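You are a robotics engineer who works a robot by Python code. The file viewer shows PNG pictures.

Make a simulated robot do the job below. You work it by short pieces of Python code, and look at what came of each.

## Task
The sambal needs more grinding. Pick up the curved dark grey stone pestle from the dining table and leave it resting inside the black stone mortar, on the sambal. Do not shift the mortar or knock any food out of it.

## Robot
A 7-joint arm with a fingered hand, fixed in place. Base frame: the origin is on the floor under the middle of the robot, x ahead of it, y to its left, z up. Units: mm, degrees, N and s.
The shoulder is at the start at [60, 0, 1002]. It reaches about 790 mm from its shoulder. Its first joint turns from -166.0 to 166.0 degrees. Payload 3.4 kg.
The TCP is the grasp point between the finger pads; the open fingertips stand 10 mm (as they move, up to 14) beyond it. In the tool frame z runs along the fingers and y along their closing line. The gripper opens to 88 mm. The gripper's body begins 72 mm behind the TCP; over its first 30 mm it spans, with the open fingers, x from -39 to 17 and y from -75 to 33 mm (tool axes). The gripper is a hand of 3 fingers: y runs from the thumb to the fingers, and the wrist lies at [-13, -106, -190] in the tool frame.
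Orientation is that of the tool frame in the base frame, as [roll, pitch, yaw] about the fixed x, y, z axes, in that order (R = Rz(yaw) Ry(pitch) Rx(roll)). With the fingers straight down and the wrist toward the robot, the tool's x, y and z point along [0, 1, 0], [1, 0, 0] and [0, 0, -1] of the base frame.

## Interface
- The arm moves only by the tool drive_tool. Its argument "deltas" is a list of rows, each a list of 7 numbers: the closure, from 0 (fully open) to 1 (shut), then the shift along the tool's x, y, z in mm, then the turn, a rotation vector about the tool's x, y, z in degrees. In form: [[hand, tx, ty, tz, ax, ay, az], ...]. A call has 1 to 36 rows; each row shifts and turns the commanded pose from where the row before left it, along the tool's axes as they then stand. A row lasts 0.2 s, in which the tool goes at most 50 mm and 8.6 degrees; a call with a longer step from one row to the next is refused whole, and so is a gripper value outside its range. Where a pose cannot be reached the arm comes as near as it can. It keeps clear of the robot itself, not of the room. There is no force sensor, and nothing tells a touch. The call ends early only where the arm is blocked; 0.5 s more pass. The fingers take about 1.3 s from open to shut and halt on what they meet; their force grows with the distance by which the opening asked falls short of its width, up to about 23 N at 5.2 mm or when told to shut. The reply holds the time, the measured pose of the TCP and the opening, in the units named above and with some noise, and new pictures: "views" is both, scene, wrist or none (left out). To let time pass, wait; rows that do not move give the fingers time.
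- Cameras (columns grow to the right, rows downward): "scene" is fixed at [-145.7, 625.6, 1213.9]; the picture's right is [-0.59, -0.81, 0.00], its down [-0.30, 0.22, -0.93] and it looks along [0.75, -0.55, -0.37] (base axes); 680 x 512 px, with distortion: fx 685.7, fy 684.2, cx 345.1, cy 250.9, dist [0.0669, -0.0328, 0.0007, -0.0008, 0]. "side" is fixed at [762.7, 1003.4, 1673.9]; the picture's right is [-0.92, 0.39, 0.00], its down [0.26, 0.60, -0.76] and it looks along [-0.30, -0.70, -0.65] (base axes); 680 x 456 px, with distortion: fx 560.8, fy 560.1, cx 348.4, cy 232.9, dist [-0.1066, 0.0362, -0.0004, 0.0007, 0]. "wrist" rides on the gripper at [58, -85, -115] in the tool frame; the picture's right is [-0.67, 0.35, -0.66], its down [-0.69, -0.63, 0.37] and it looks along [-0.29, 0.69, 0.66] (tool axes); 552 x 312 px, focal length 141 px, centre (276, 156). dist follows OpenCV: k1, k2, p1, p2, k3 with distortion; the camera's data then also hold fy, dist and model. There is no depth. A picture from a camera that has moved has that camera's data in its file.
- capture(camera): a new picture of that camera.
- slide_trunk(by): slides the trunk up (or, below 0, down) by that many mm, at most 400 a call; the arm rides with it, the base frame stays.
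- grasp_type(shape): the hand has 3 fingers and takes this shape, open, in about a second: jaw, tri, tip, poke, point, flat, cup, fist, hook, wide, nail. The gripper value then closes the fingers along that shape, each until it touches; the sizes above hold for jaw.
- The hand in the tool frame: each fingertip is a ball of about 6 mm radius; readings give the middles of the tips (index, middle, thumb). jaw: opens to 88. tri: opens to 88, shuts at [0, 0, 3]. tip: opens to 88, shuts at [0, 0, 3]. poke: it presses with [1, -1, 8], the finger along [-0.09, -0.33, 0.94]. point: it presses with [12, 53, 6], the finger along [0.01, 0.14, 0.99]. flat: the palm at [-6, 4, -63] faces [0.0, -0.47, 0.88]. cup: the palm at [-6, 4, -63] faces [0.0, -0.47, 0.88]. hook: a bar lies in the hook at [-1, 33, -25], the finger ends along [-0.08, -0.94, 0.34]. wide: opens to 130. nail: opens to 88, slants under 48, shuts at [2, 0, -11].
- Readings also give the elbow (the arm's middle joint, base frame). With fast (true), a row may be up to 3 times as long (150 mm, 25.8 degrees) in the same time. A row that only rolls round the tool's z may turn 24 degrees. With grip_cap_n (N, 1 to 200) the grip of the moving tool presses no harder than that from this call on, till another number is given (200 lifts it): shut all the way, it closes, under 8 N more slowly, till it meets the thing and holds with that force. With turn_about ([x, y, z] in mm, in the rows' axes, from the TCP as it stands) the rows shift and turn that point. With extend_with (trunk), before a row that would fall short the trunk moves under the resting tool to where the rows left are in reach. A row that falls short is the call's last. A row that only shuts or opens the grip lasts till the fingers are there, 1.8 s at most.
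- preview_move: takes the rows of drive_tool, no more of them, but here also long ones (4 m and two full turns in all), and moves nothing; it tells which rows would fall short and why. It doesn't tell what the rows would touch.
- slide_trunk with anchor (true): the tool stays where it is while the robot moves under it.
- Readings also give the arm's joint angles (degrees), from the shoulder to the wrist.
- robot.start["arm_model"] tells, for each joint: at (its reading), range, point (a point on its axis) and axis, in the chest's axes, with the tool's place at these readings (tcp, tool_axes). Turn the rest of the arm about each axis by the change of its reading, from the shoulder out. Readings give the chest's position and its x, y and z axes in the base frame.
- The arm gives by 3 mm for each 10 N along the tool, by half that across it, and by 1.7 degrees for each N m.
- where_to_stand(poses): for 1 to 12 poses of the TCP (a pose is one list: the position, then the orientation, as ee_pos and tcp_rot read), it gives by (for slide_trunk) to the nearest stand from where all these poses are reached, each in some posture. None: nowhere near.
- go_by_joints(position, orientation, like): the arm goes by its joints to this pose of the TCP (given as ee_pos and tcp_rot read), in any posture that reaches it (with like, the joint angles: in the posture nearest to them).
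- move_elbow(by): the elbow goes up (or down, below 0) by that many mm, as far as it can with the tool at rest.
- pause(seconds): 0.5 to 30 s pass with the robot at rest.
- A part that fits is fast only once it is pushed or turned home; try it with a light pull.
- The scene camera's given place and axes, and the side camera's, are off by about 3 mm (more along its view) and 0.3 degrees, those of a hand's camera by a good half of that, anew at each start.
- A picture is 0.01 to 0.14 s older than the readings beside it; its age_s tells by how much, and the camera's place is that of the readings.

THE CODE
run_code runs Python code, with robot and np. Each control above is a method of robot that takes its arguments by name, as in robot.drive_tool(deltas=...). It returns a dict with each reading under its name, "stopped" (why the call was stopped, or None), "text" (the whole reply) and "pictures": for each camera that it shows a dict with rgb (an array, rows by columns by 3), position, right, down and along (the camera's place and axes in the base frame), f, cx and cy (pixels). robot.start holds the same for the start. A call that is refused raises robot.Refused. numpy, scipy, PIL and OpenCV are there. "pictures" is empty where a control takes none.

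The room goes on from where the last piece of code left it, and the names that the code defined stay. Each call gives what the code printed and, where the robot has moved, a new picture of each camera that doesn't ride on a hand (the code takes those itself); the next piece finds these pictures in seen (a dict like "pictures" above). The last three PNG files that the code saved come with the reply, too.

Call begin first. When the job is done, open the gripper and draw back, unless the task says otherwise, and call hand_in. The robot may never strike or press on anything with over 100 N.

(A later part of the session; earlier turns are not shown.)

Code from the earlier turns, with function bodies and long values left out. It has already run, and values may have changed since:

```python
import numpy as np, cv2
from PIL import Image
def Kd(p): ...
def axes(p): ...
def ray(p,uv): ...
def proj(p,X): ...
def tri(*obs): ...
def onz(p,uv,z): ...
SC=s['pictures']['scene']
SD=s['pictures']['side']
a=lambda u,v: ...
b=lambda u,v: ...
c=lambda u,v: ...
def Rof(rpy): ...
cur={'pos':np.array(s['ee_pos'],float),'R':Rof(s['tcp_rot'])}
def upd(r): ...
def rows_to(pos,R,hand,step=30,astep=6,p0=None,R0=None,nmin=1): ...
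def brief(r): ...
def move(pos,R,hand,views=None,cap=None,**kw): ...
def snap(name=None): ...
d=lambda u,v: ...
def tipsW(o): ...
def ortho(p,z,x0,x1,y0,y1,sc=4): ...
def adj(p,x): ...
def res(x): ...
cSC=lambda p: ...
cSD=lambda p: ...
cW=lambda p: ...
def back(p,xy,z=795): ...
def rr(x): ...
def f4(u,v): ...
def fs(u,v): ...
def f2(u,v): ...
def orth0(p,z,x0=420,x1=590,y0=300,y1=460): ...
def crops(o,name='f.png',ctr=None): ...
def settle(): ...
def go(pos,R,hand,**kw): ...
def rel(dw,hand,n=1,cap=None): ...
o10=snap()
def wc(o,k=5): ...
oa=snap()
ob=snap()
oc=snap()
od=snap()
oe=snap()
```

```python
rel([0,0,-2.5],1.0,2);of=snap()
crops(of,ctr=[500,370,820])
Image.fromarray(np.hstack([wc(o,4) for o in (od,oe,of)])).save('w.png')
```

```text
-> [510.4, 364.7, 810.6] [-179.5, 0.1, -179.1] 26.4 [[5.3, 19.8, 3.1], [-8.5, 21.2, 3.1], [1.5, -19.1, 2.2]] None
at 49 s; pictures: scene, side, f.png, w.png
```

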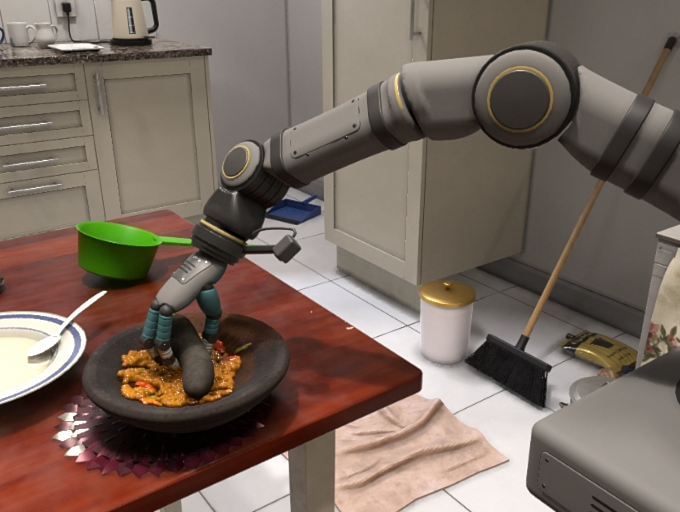

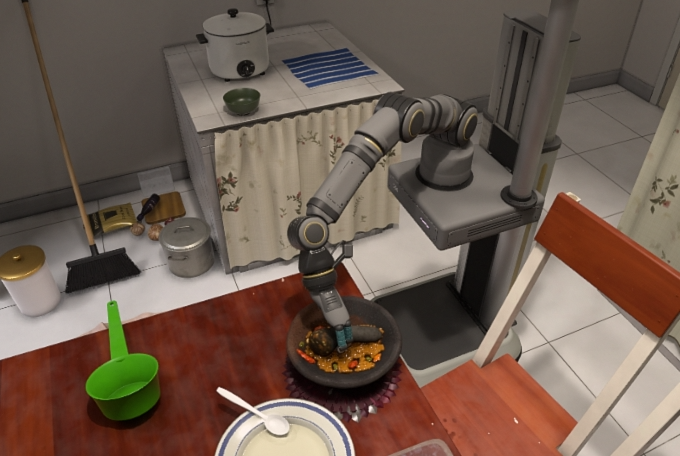

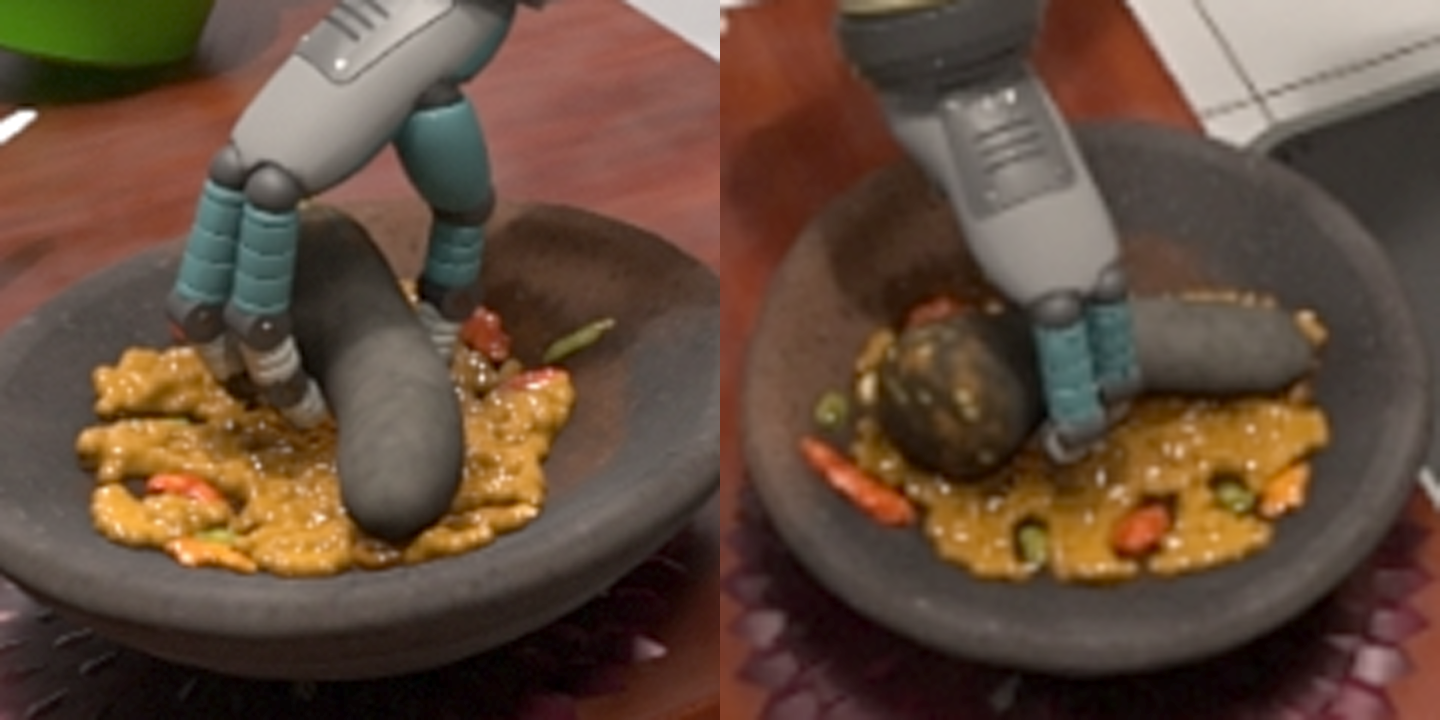

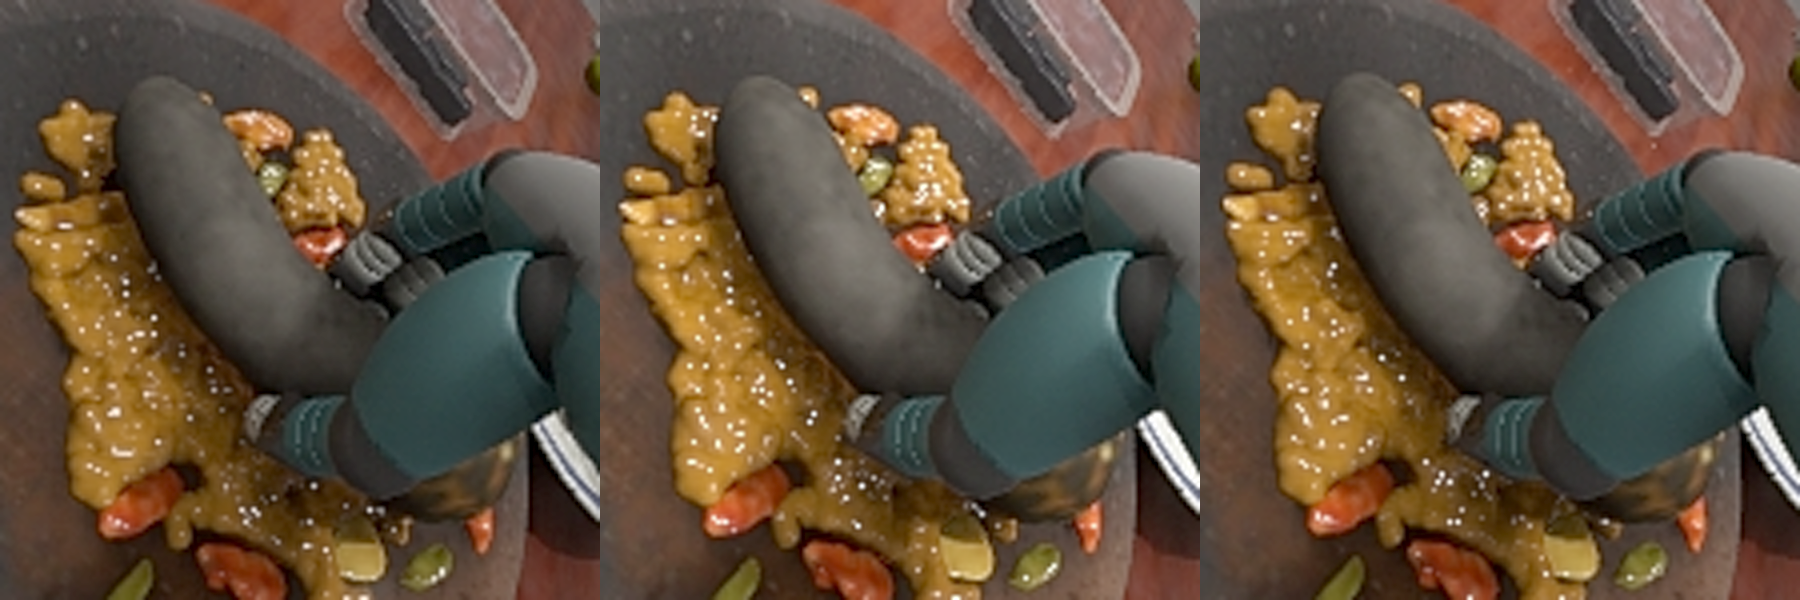

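```python
r=upd(robot.drive_tool(deltas=[[h,0,0,0,0,0,0] for h in (0.76,0.72,0.69,0.66,0.63,0.6,0.56,0.52,0.48,0.44)]));brief(r)
upd(robot.pause(seconds=1));og=snap()
crops(og,ctr=[500,370,820])
Image.fromarray(np.hstack([wc(o,4) for o in (of,og)])).save('w.png')
```

```text
{'time_s': 54.1, 'ee_pos': [507.7, 365.4, 809.9], 'tcp_rot': [-179.5, 0.2, -179.1], 'opening': 48.2, 'fingertips': [[4.9, 30.2, 3.4], [-9.3, 31.1, 2.7], [-0.2, -31.4, 1.8]], 'joint angles': [-28.2, 57.5, 2.1, 59.2, 39.7, 51.4, -84.0], 'elbow': [269.5, 112.8, 1112.4], 'chest position': [0.5, 1.0, 1001.4], 'stopped': None}
at 55 s; pictures: scene, side, f.png, w.png
```

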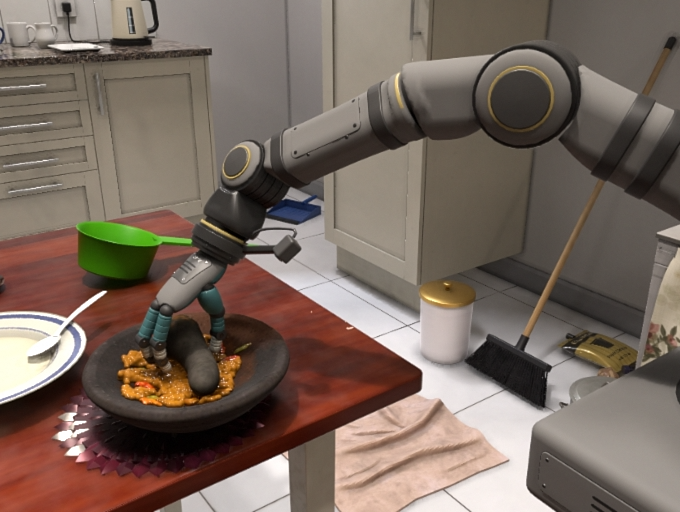

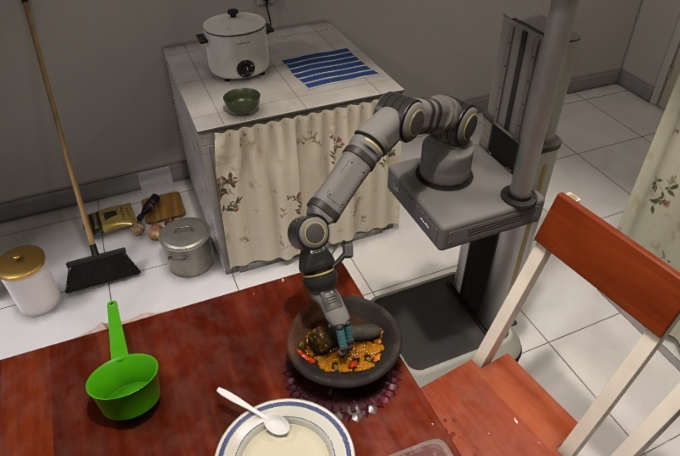

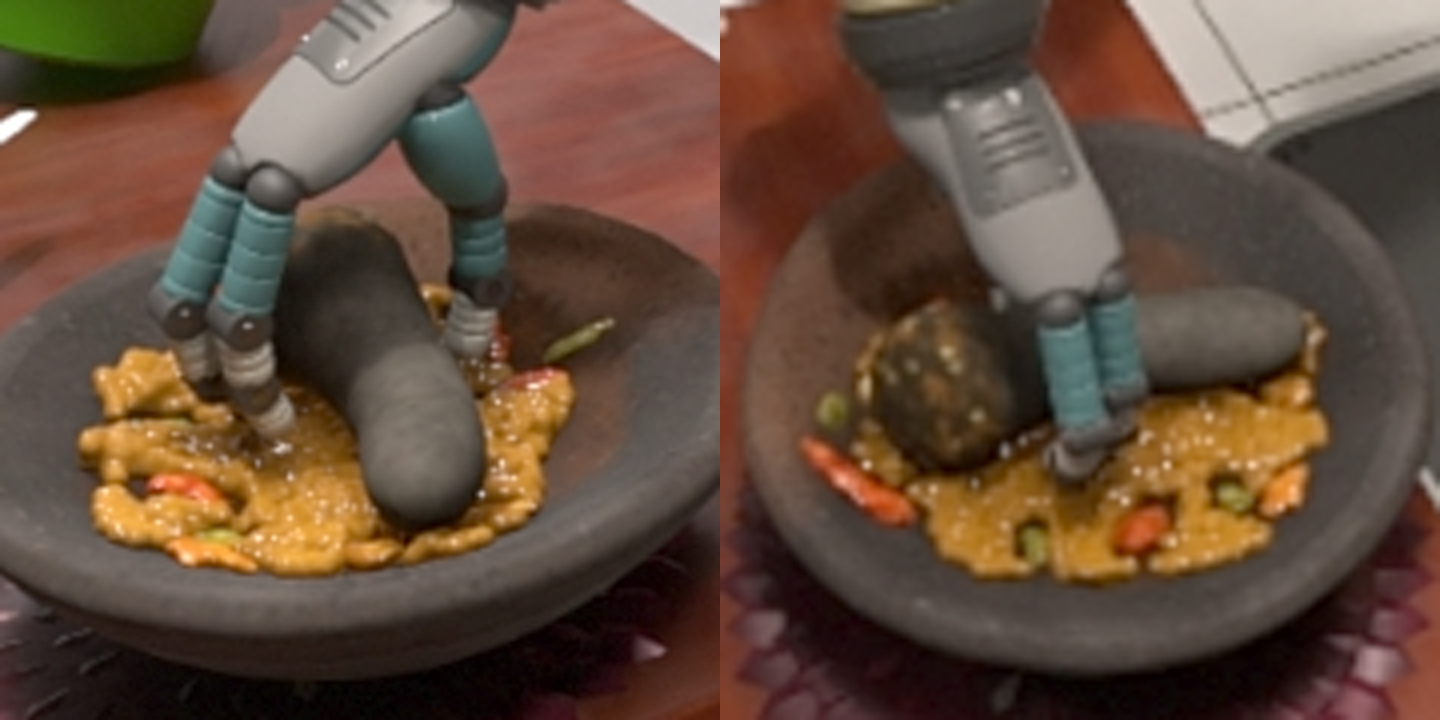

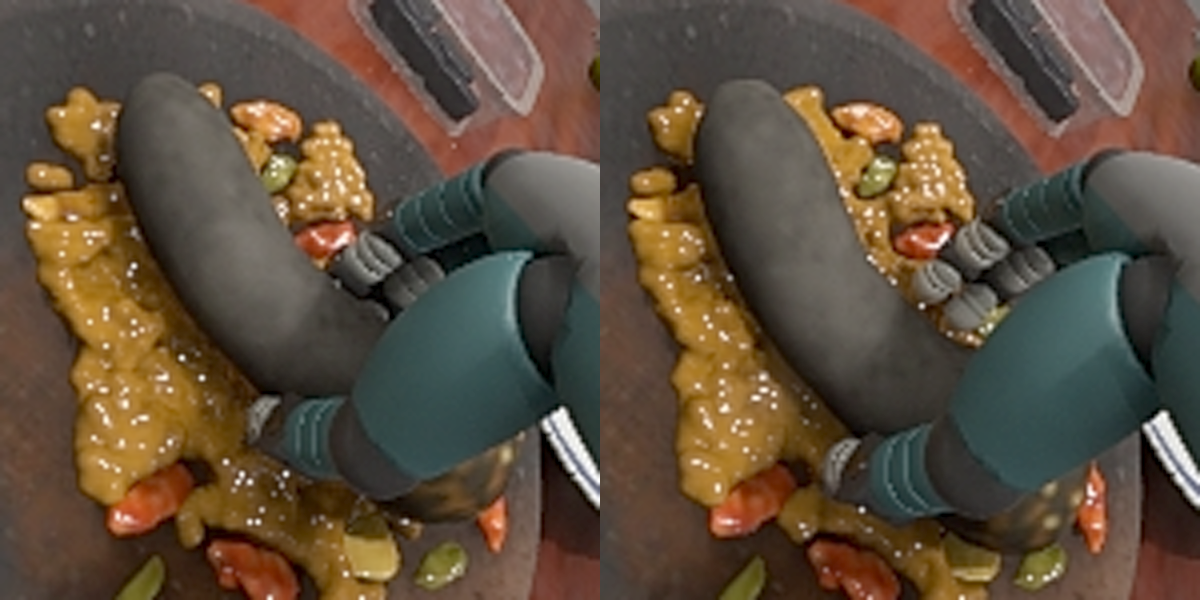

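```python
rows=[]
for h,dw in ((0.44,[0,-1,2]),(0.42,[0,-1,2]),(0.39,[0,-1,2]),(0.36,[0,-1,2]),(0.33,[0,0,2]),(0.3,[0,0,2])):
    rows.append([h,*cur['R'].inv().apply(dw).tolist(),0,0,0])
r=upd(robot.drive_tool(deltas=rows));brief(r)
upd(robot.pause(seconds=1));oh=snap()
rel([0,0,70],0.3,9);oi=snap()
crops(oi,ctr=[500,370,820])
Image.fromarray(np.hstack([wc(o,4) for o in (og,oh,oi)])).save('w2.png')
```

```text
{'time_s': 57.3, 'ee_pos': [509.0, 361.2, 823.3], 'tcp_rot': [-179.5, 0.2, -179.1], 'opening': 60.6, 'fingertips': [[5.2, 35.5, 2.8], [-10.5, 36.8, 3.8], [-0.3, -36.7, 1.8]], 'joint angles': [-27.8, 55.9, 2.0, 59.9, 39.4, 52.5, -83.6], 'elbow': [265.6, 111.4, 1119.1], 'chest position': [0.5, 1.0, 1001.4], 'stopped': None}
-> [509.3, 360.8, 893.2] [-179.5, 0.2, -179.1] 60.9 [[5.2, 35.5, 2.8], [-10.5, 36.8, 3.8], [-0.3, -36.7, 1.8]] None
at 61 s; pictures: scene, side, w.png, f.png, w2.png
```

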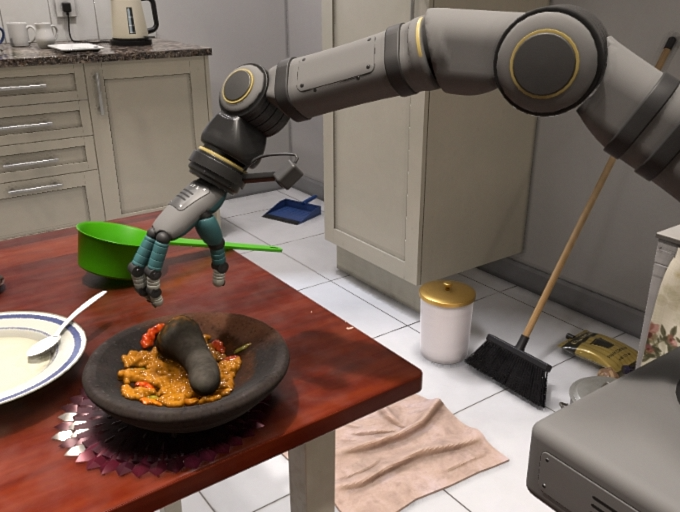

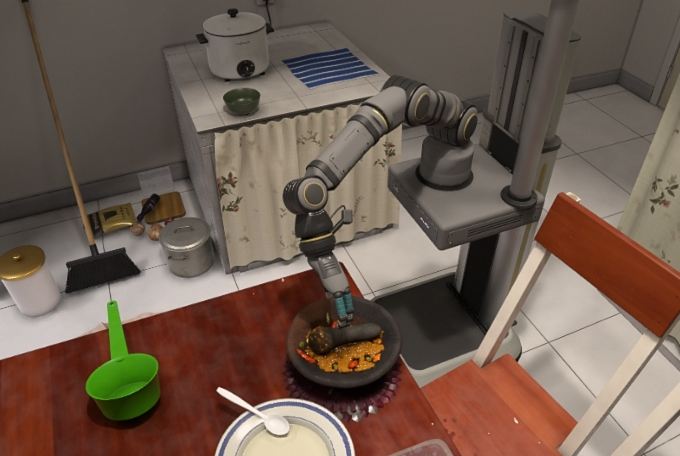

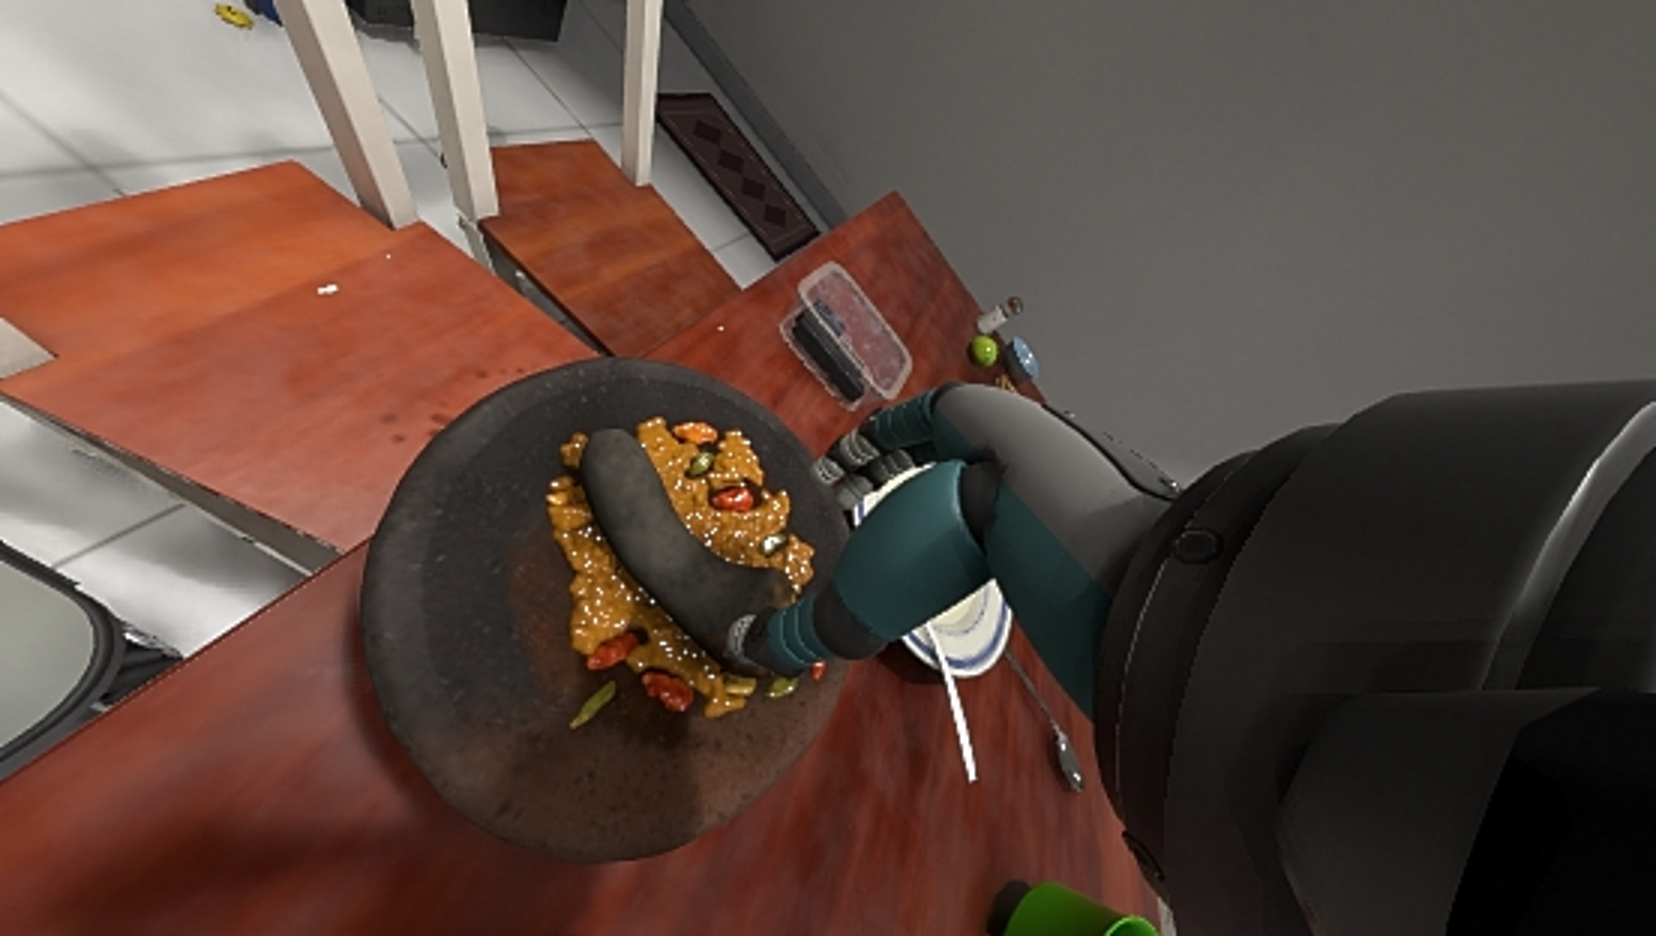

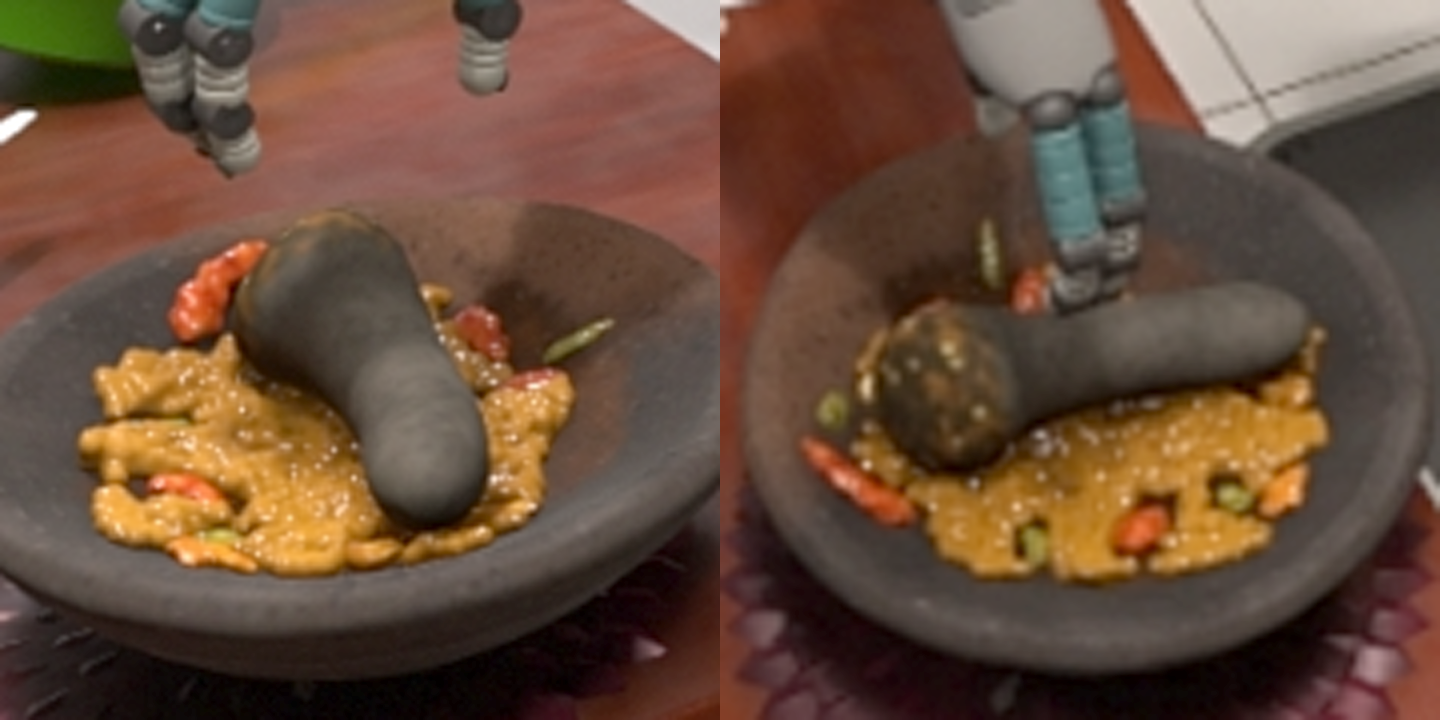

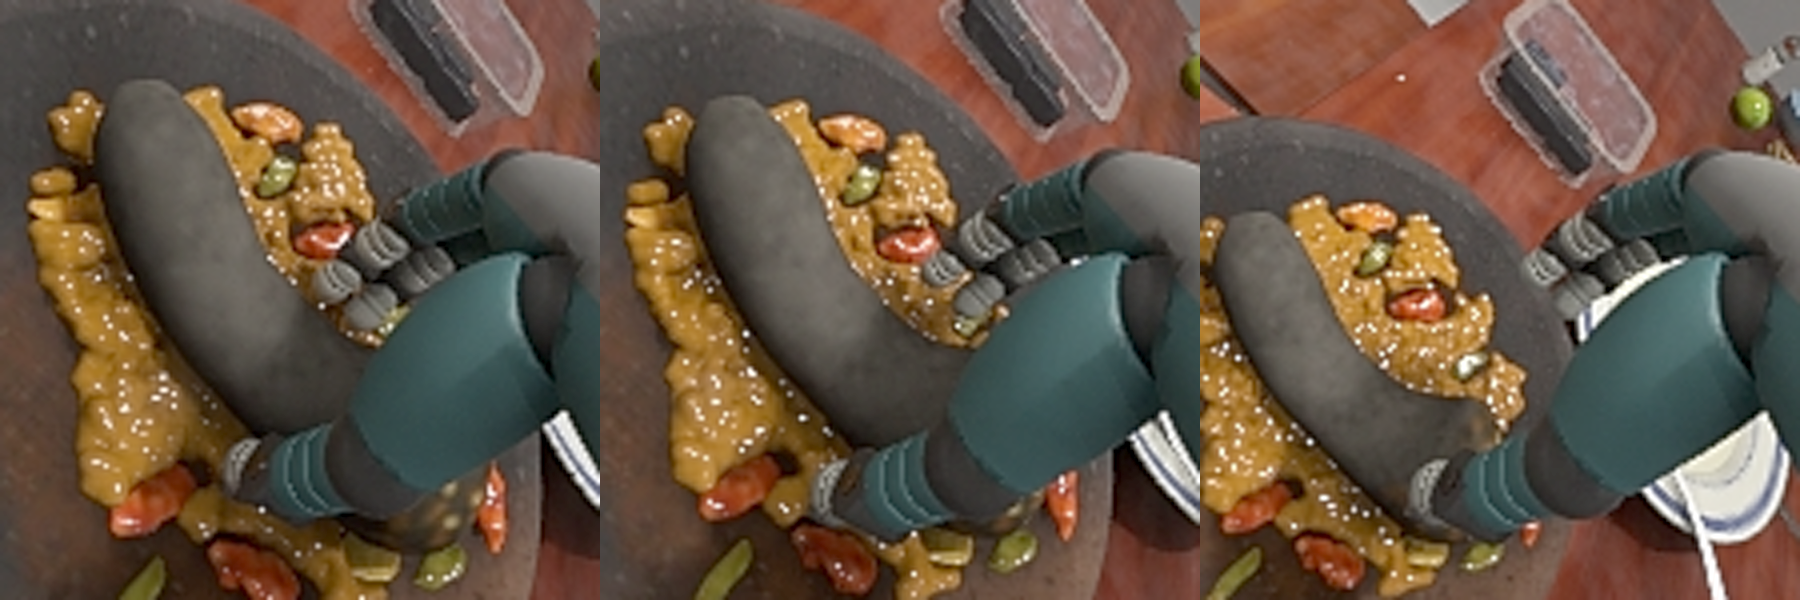

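```python
move([470,150,1000],Rof([180,0,170]),0.0,step=25)
upd(robot.pause(seconds=4));oj=snap()
A=np.hstack([cv2.resize(p['rgb'][280:490,40:400],None,fx=2.4,fy=2.4,interpolation=cv2.INTER_CUBIC) for p in (SC,oj['scene'])])
B=np.hstack([cv2.resize(p['rgb'][260:430,230:446],None,fx=4,fy=4,interpolation=cv2.INTER_CUBIC) for p in (SD,oj['side'])])
Image.fromarray(np.vstack([A,B])).save('cmp.png')
for n,p,q,box in (('scene',SC,oj['scene'],(395,440,80,290)),('side',SD,oj['side'],(368,395,290,400))):
    g=lambda z:cv2.cvtColor(z['rgb'],cv2.COLOR_RGB2GRAY)[box[0]:box[1],box[2]:box[3]].astype(np.float32)
    print(n,'mortar rim shift px',cv2.phaseCorrelate(g(p),g(q)))
```

```text
{'time_s': 63.6, 'ee_pos': [470.6, 148.9, 998.4], 'tcp_rot': [179.8, 0.0, 170.0], 'opening': 86.3, 'fingertips': [[4.4, 50.2, 2.0], [-9.9, 50.1, 3.2], [0.1, -50.4, 0.8]], 'joint angles': [-8.2, 14.8, -2.8, 91.6, 39.8, 67.9, -88.1], 'elbow': [160.3, 15.0, 1245.3], 'chest position': [0.1, 0.7, 999.6], 'stopped': None}
scene mortar rim shift px ((0.033224342811806196, 0.5010018646119541), 0.8184975486723974)
side mortar rim shift px ((0.24257773782937875, 0.5813635583715584), 0.9072280511443997)
at 68 s; pictures: scene, side, w.png, cmp.png
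```

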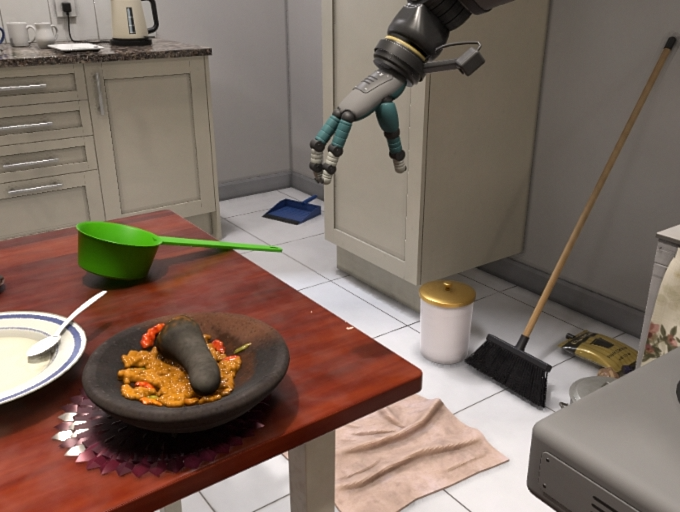

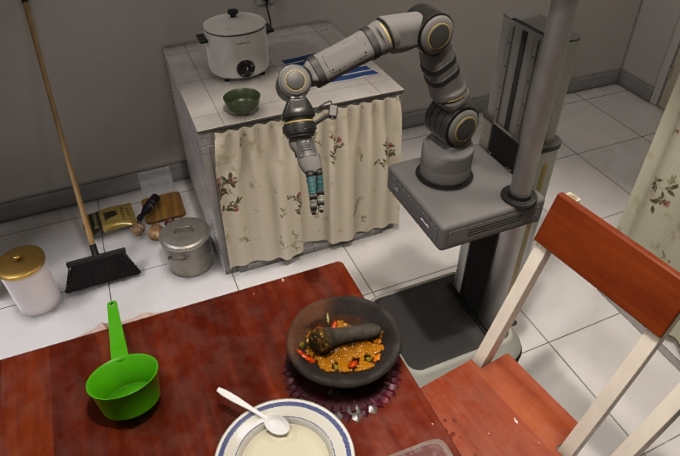

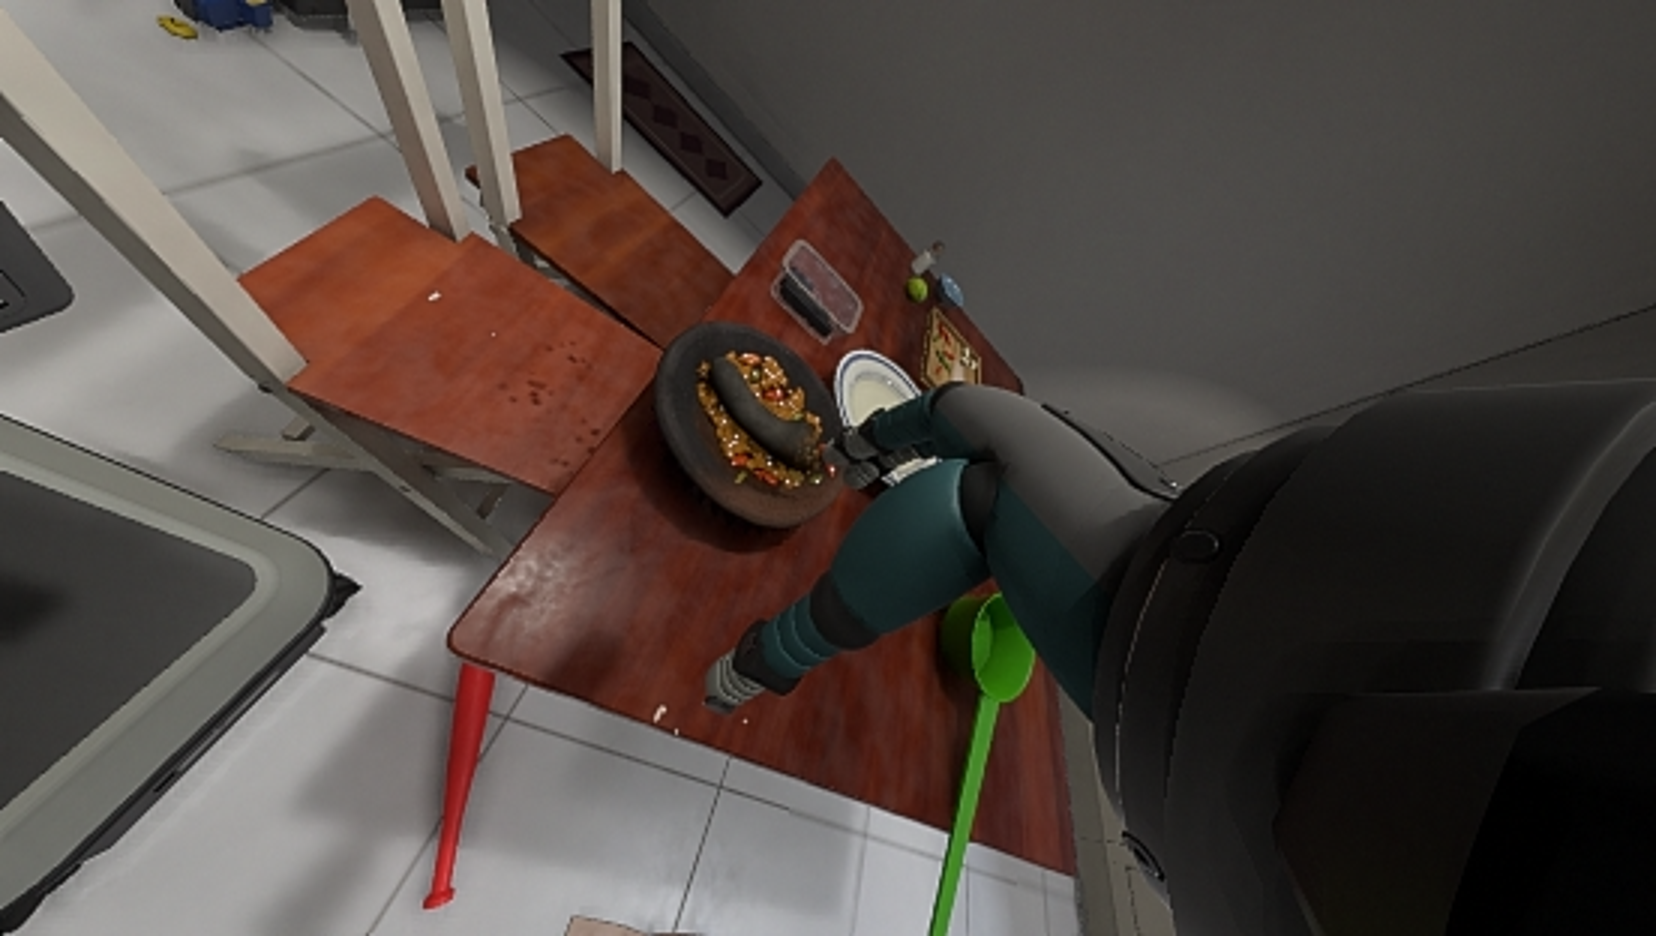

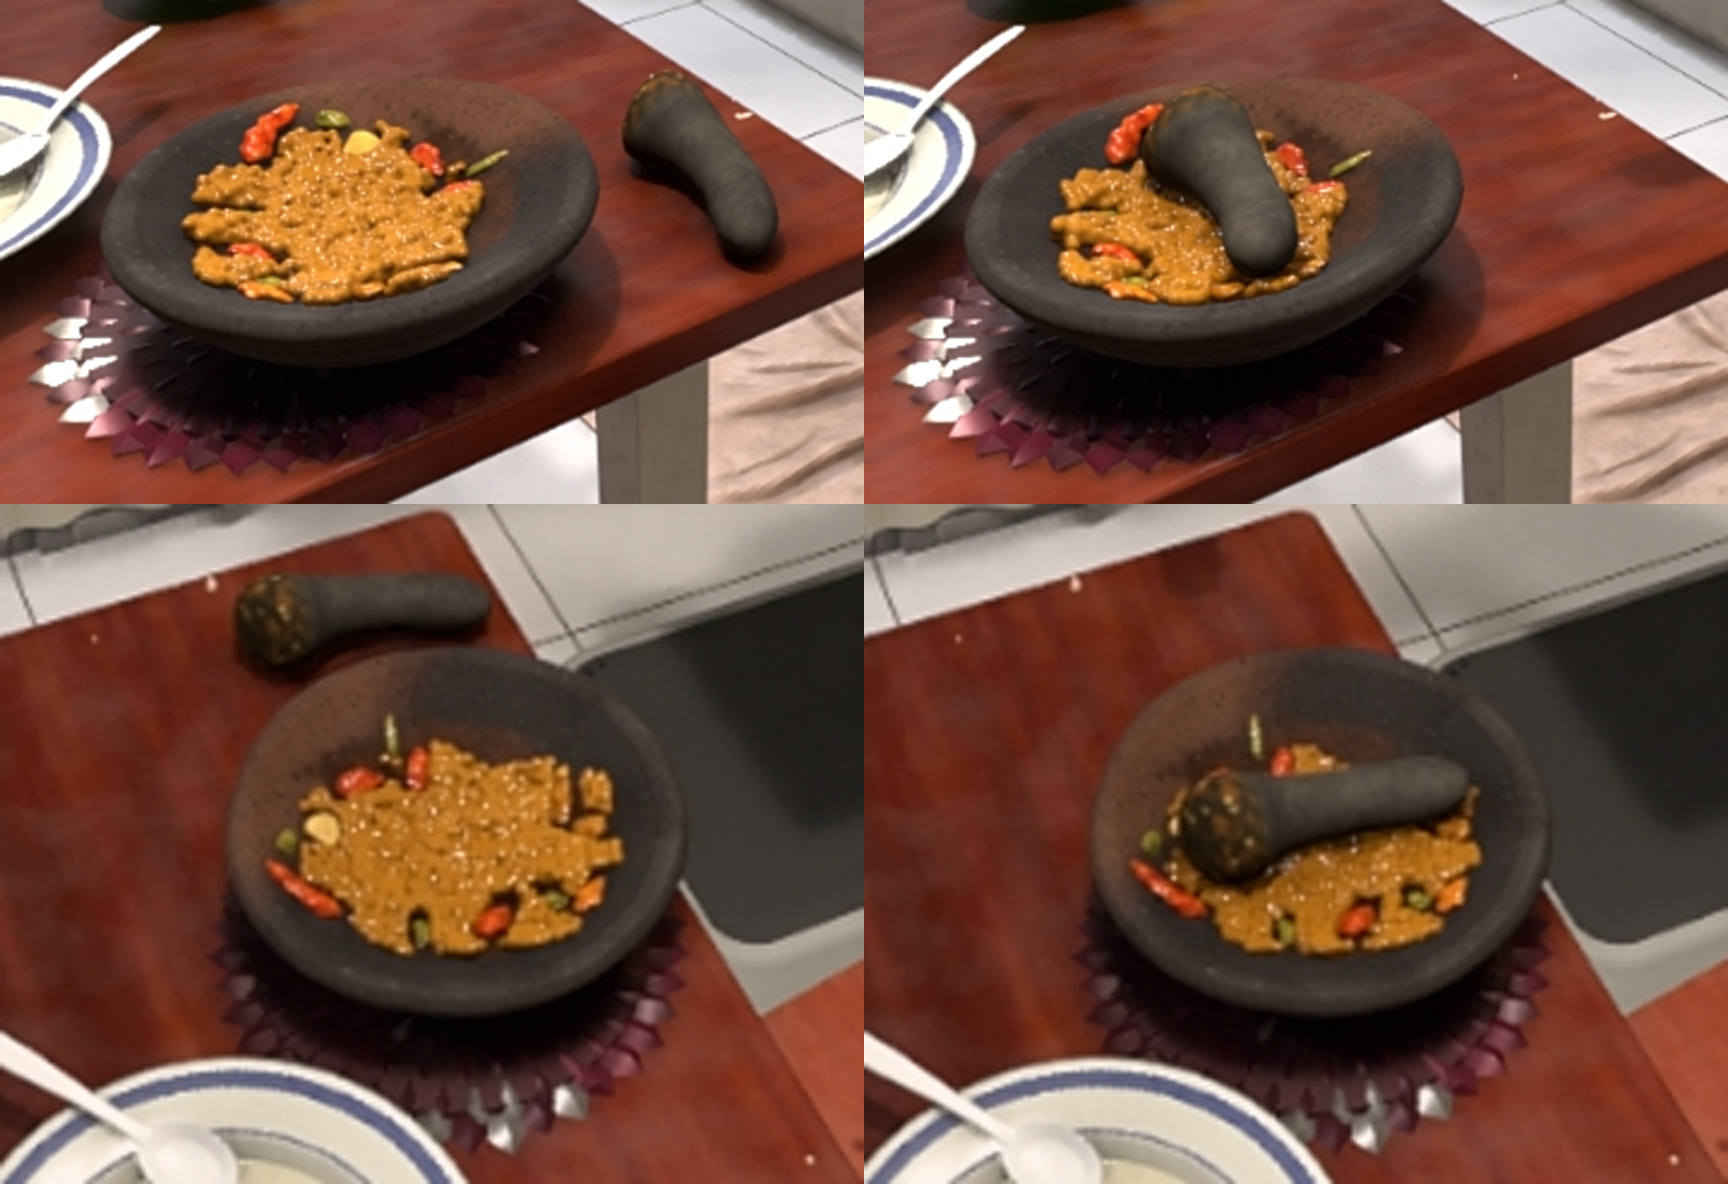

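Request:
hand_in()

```text
Handed in.
```

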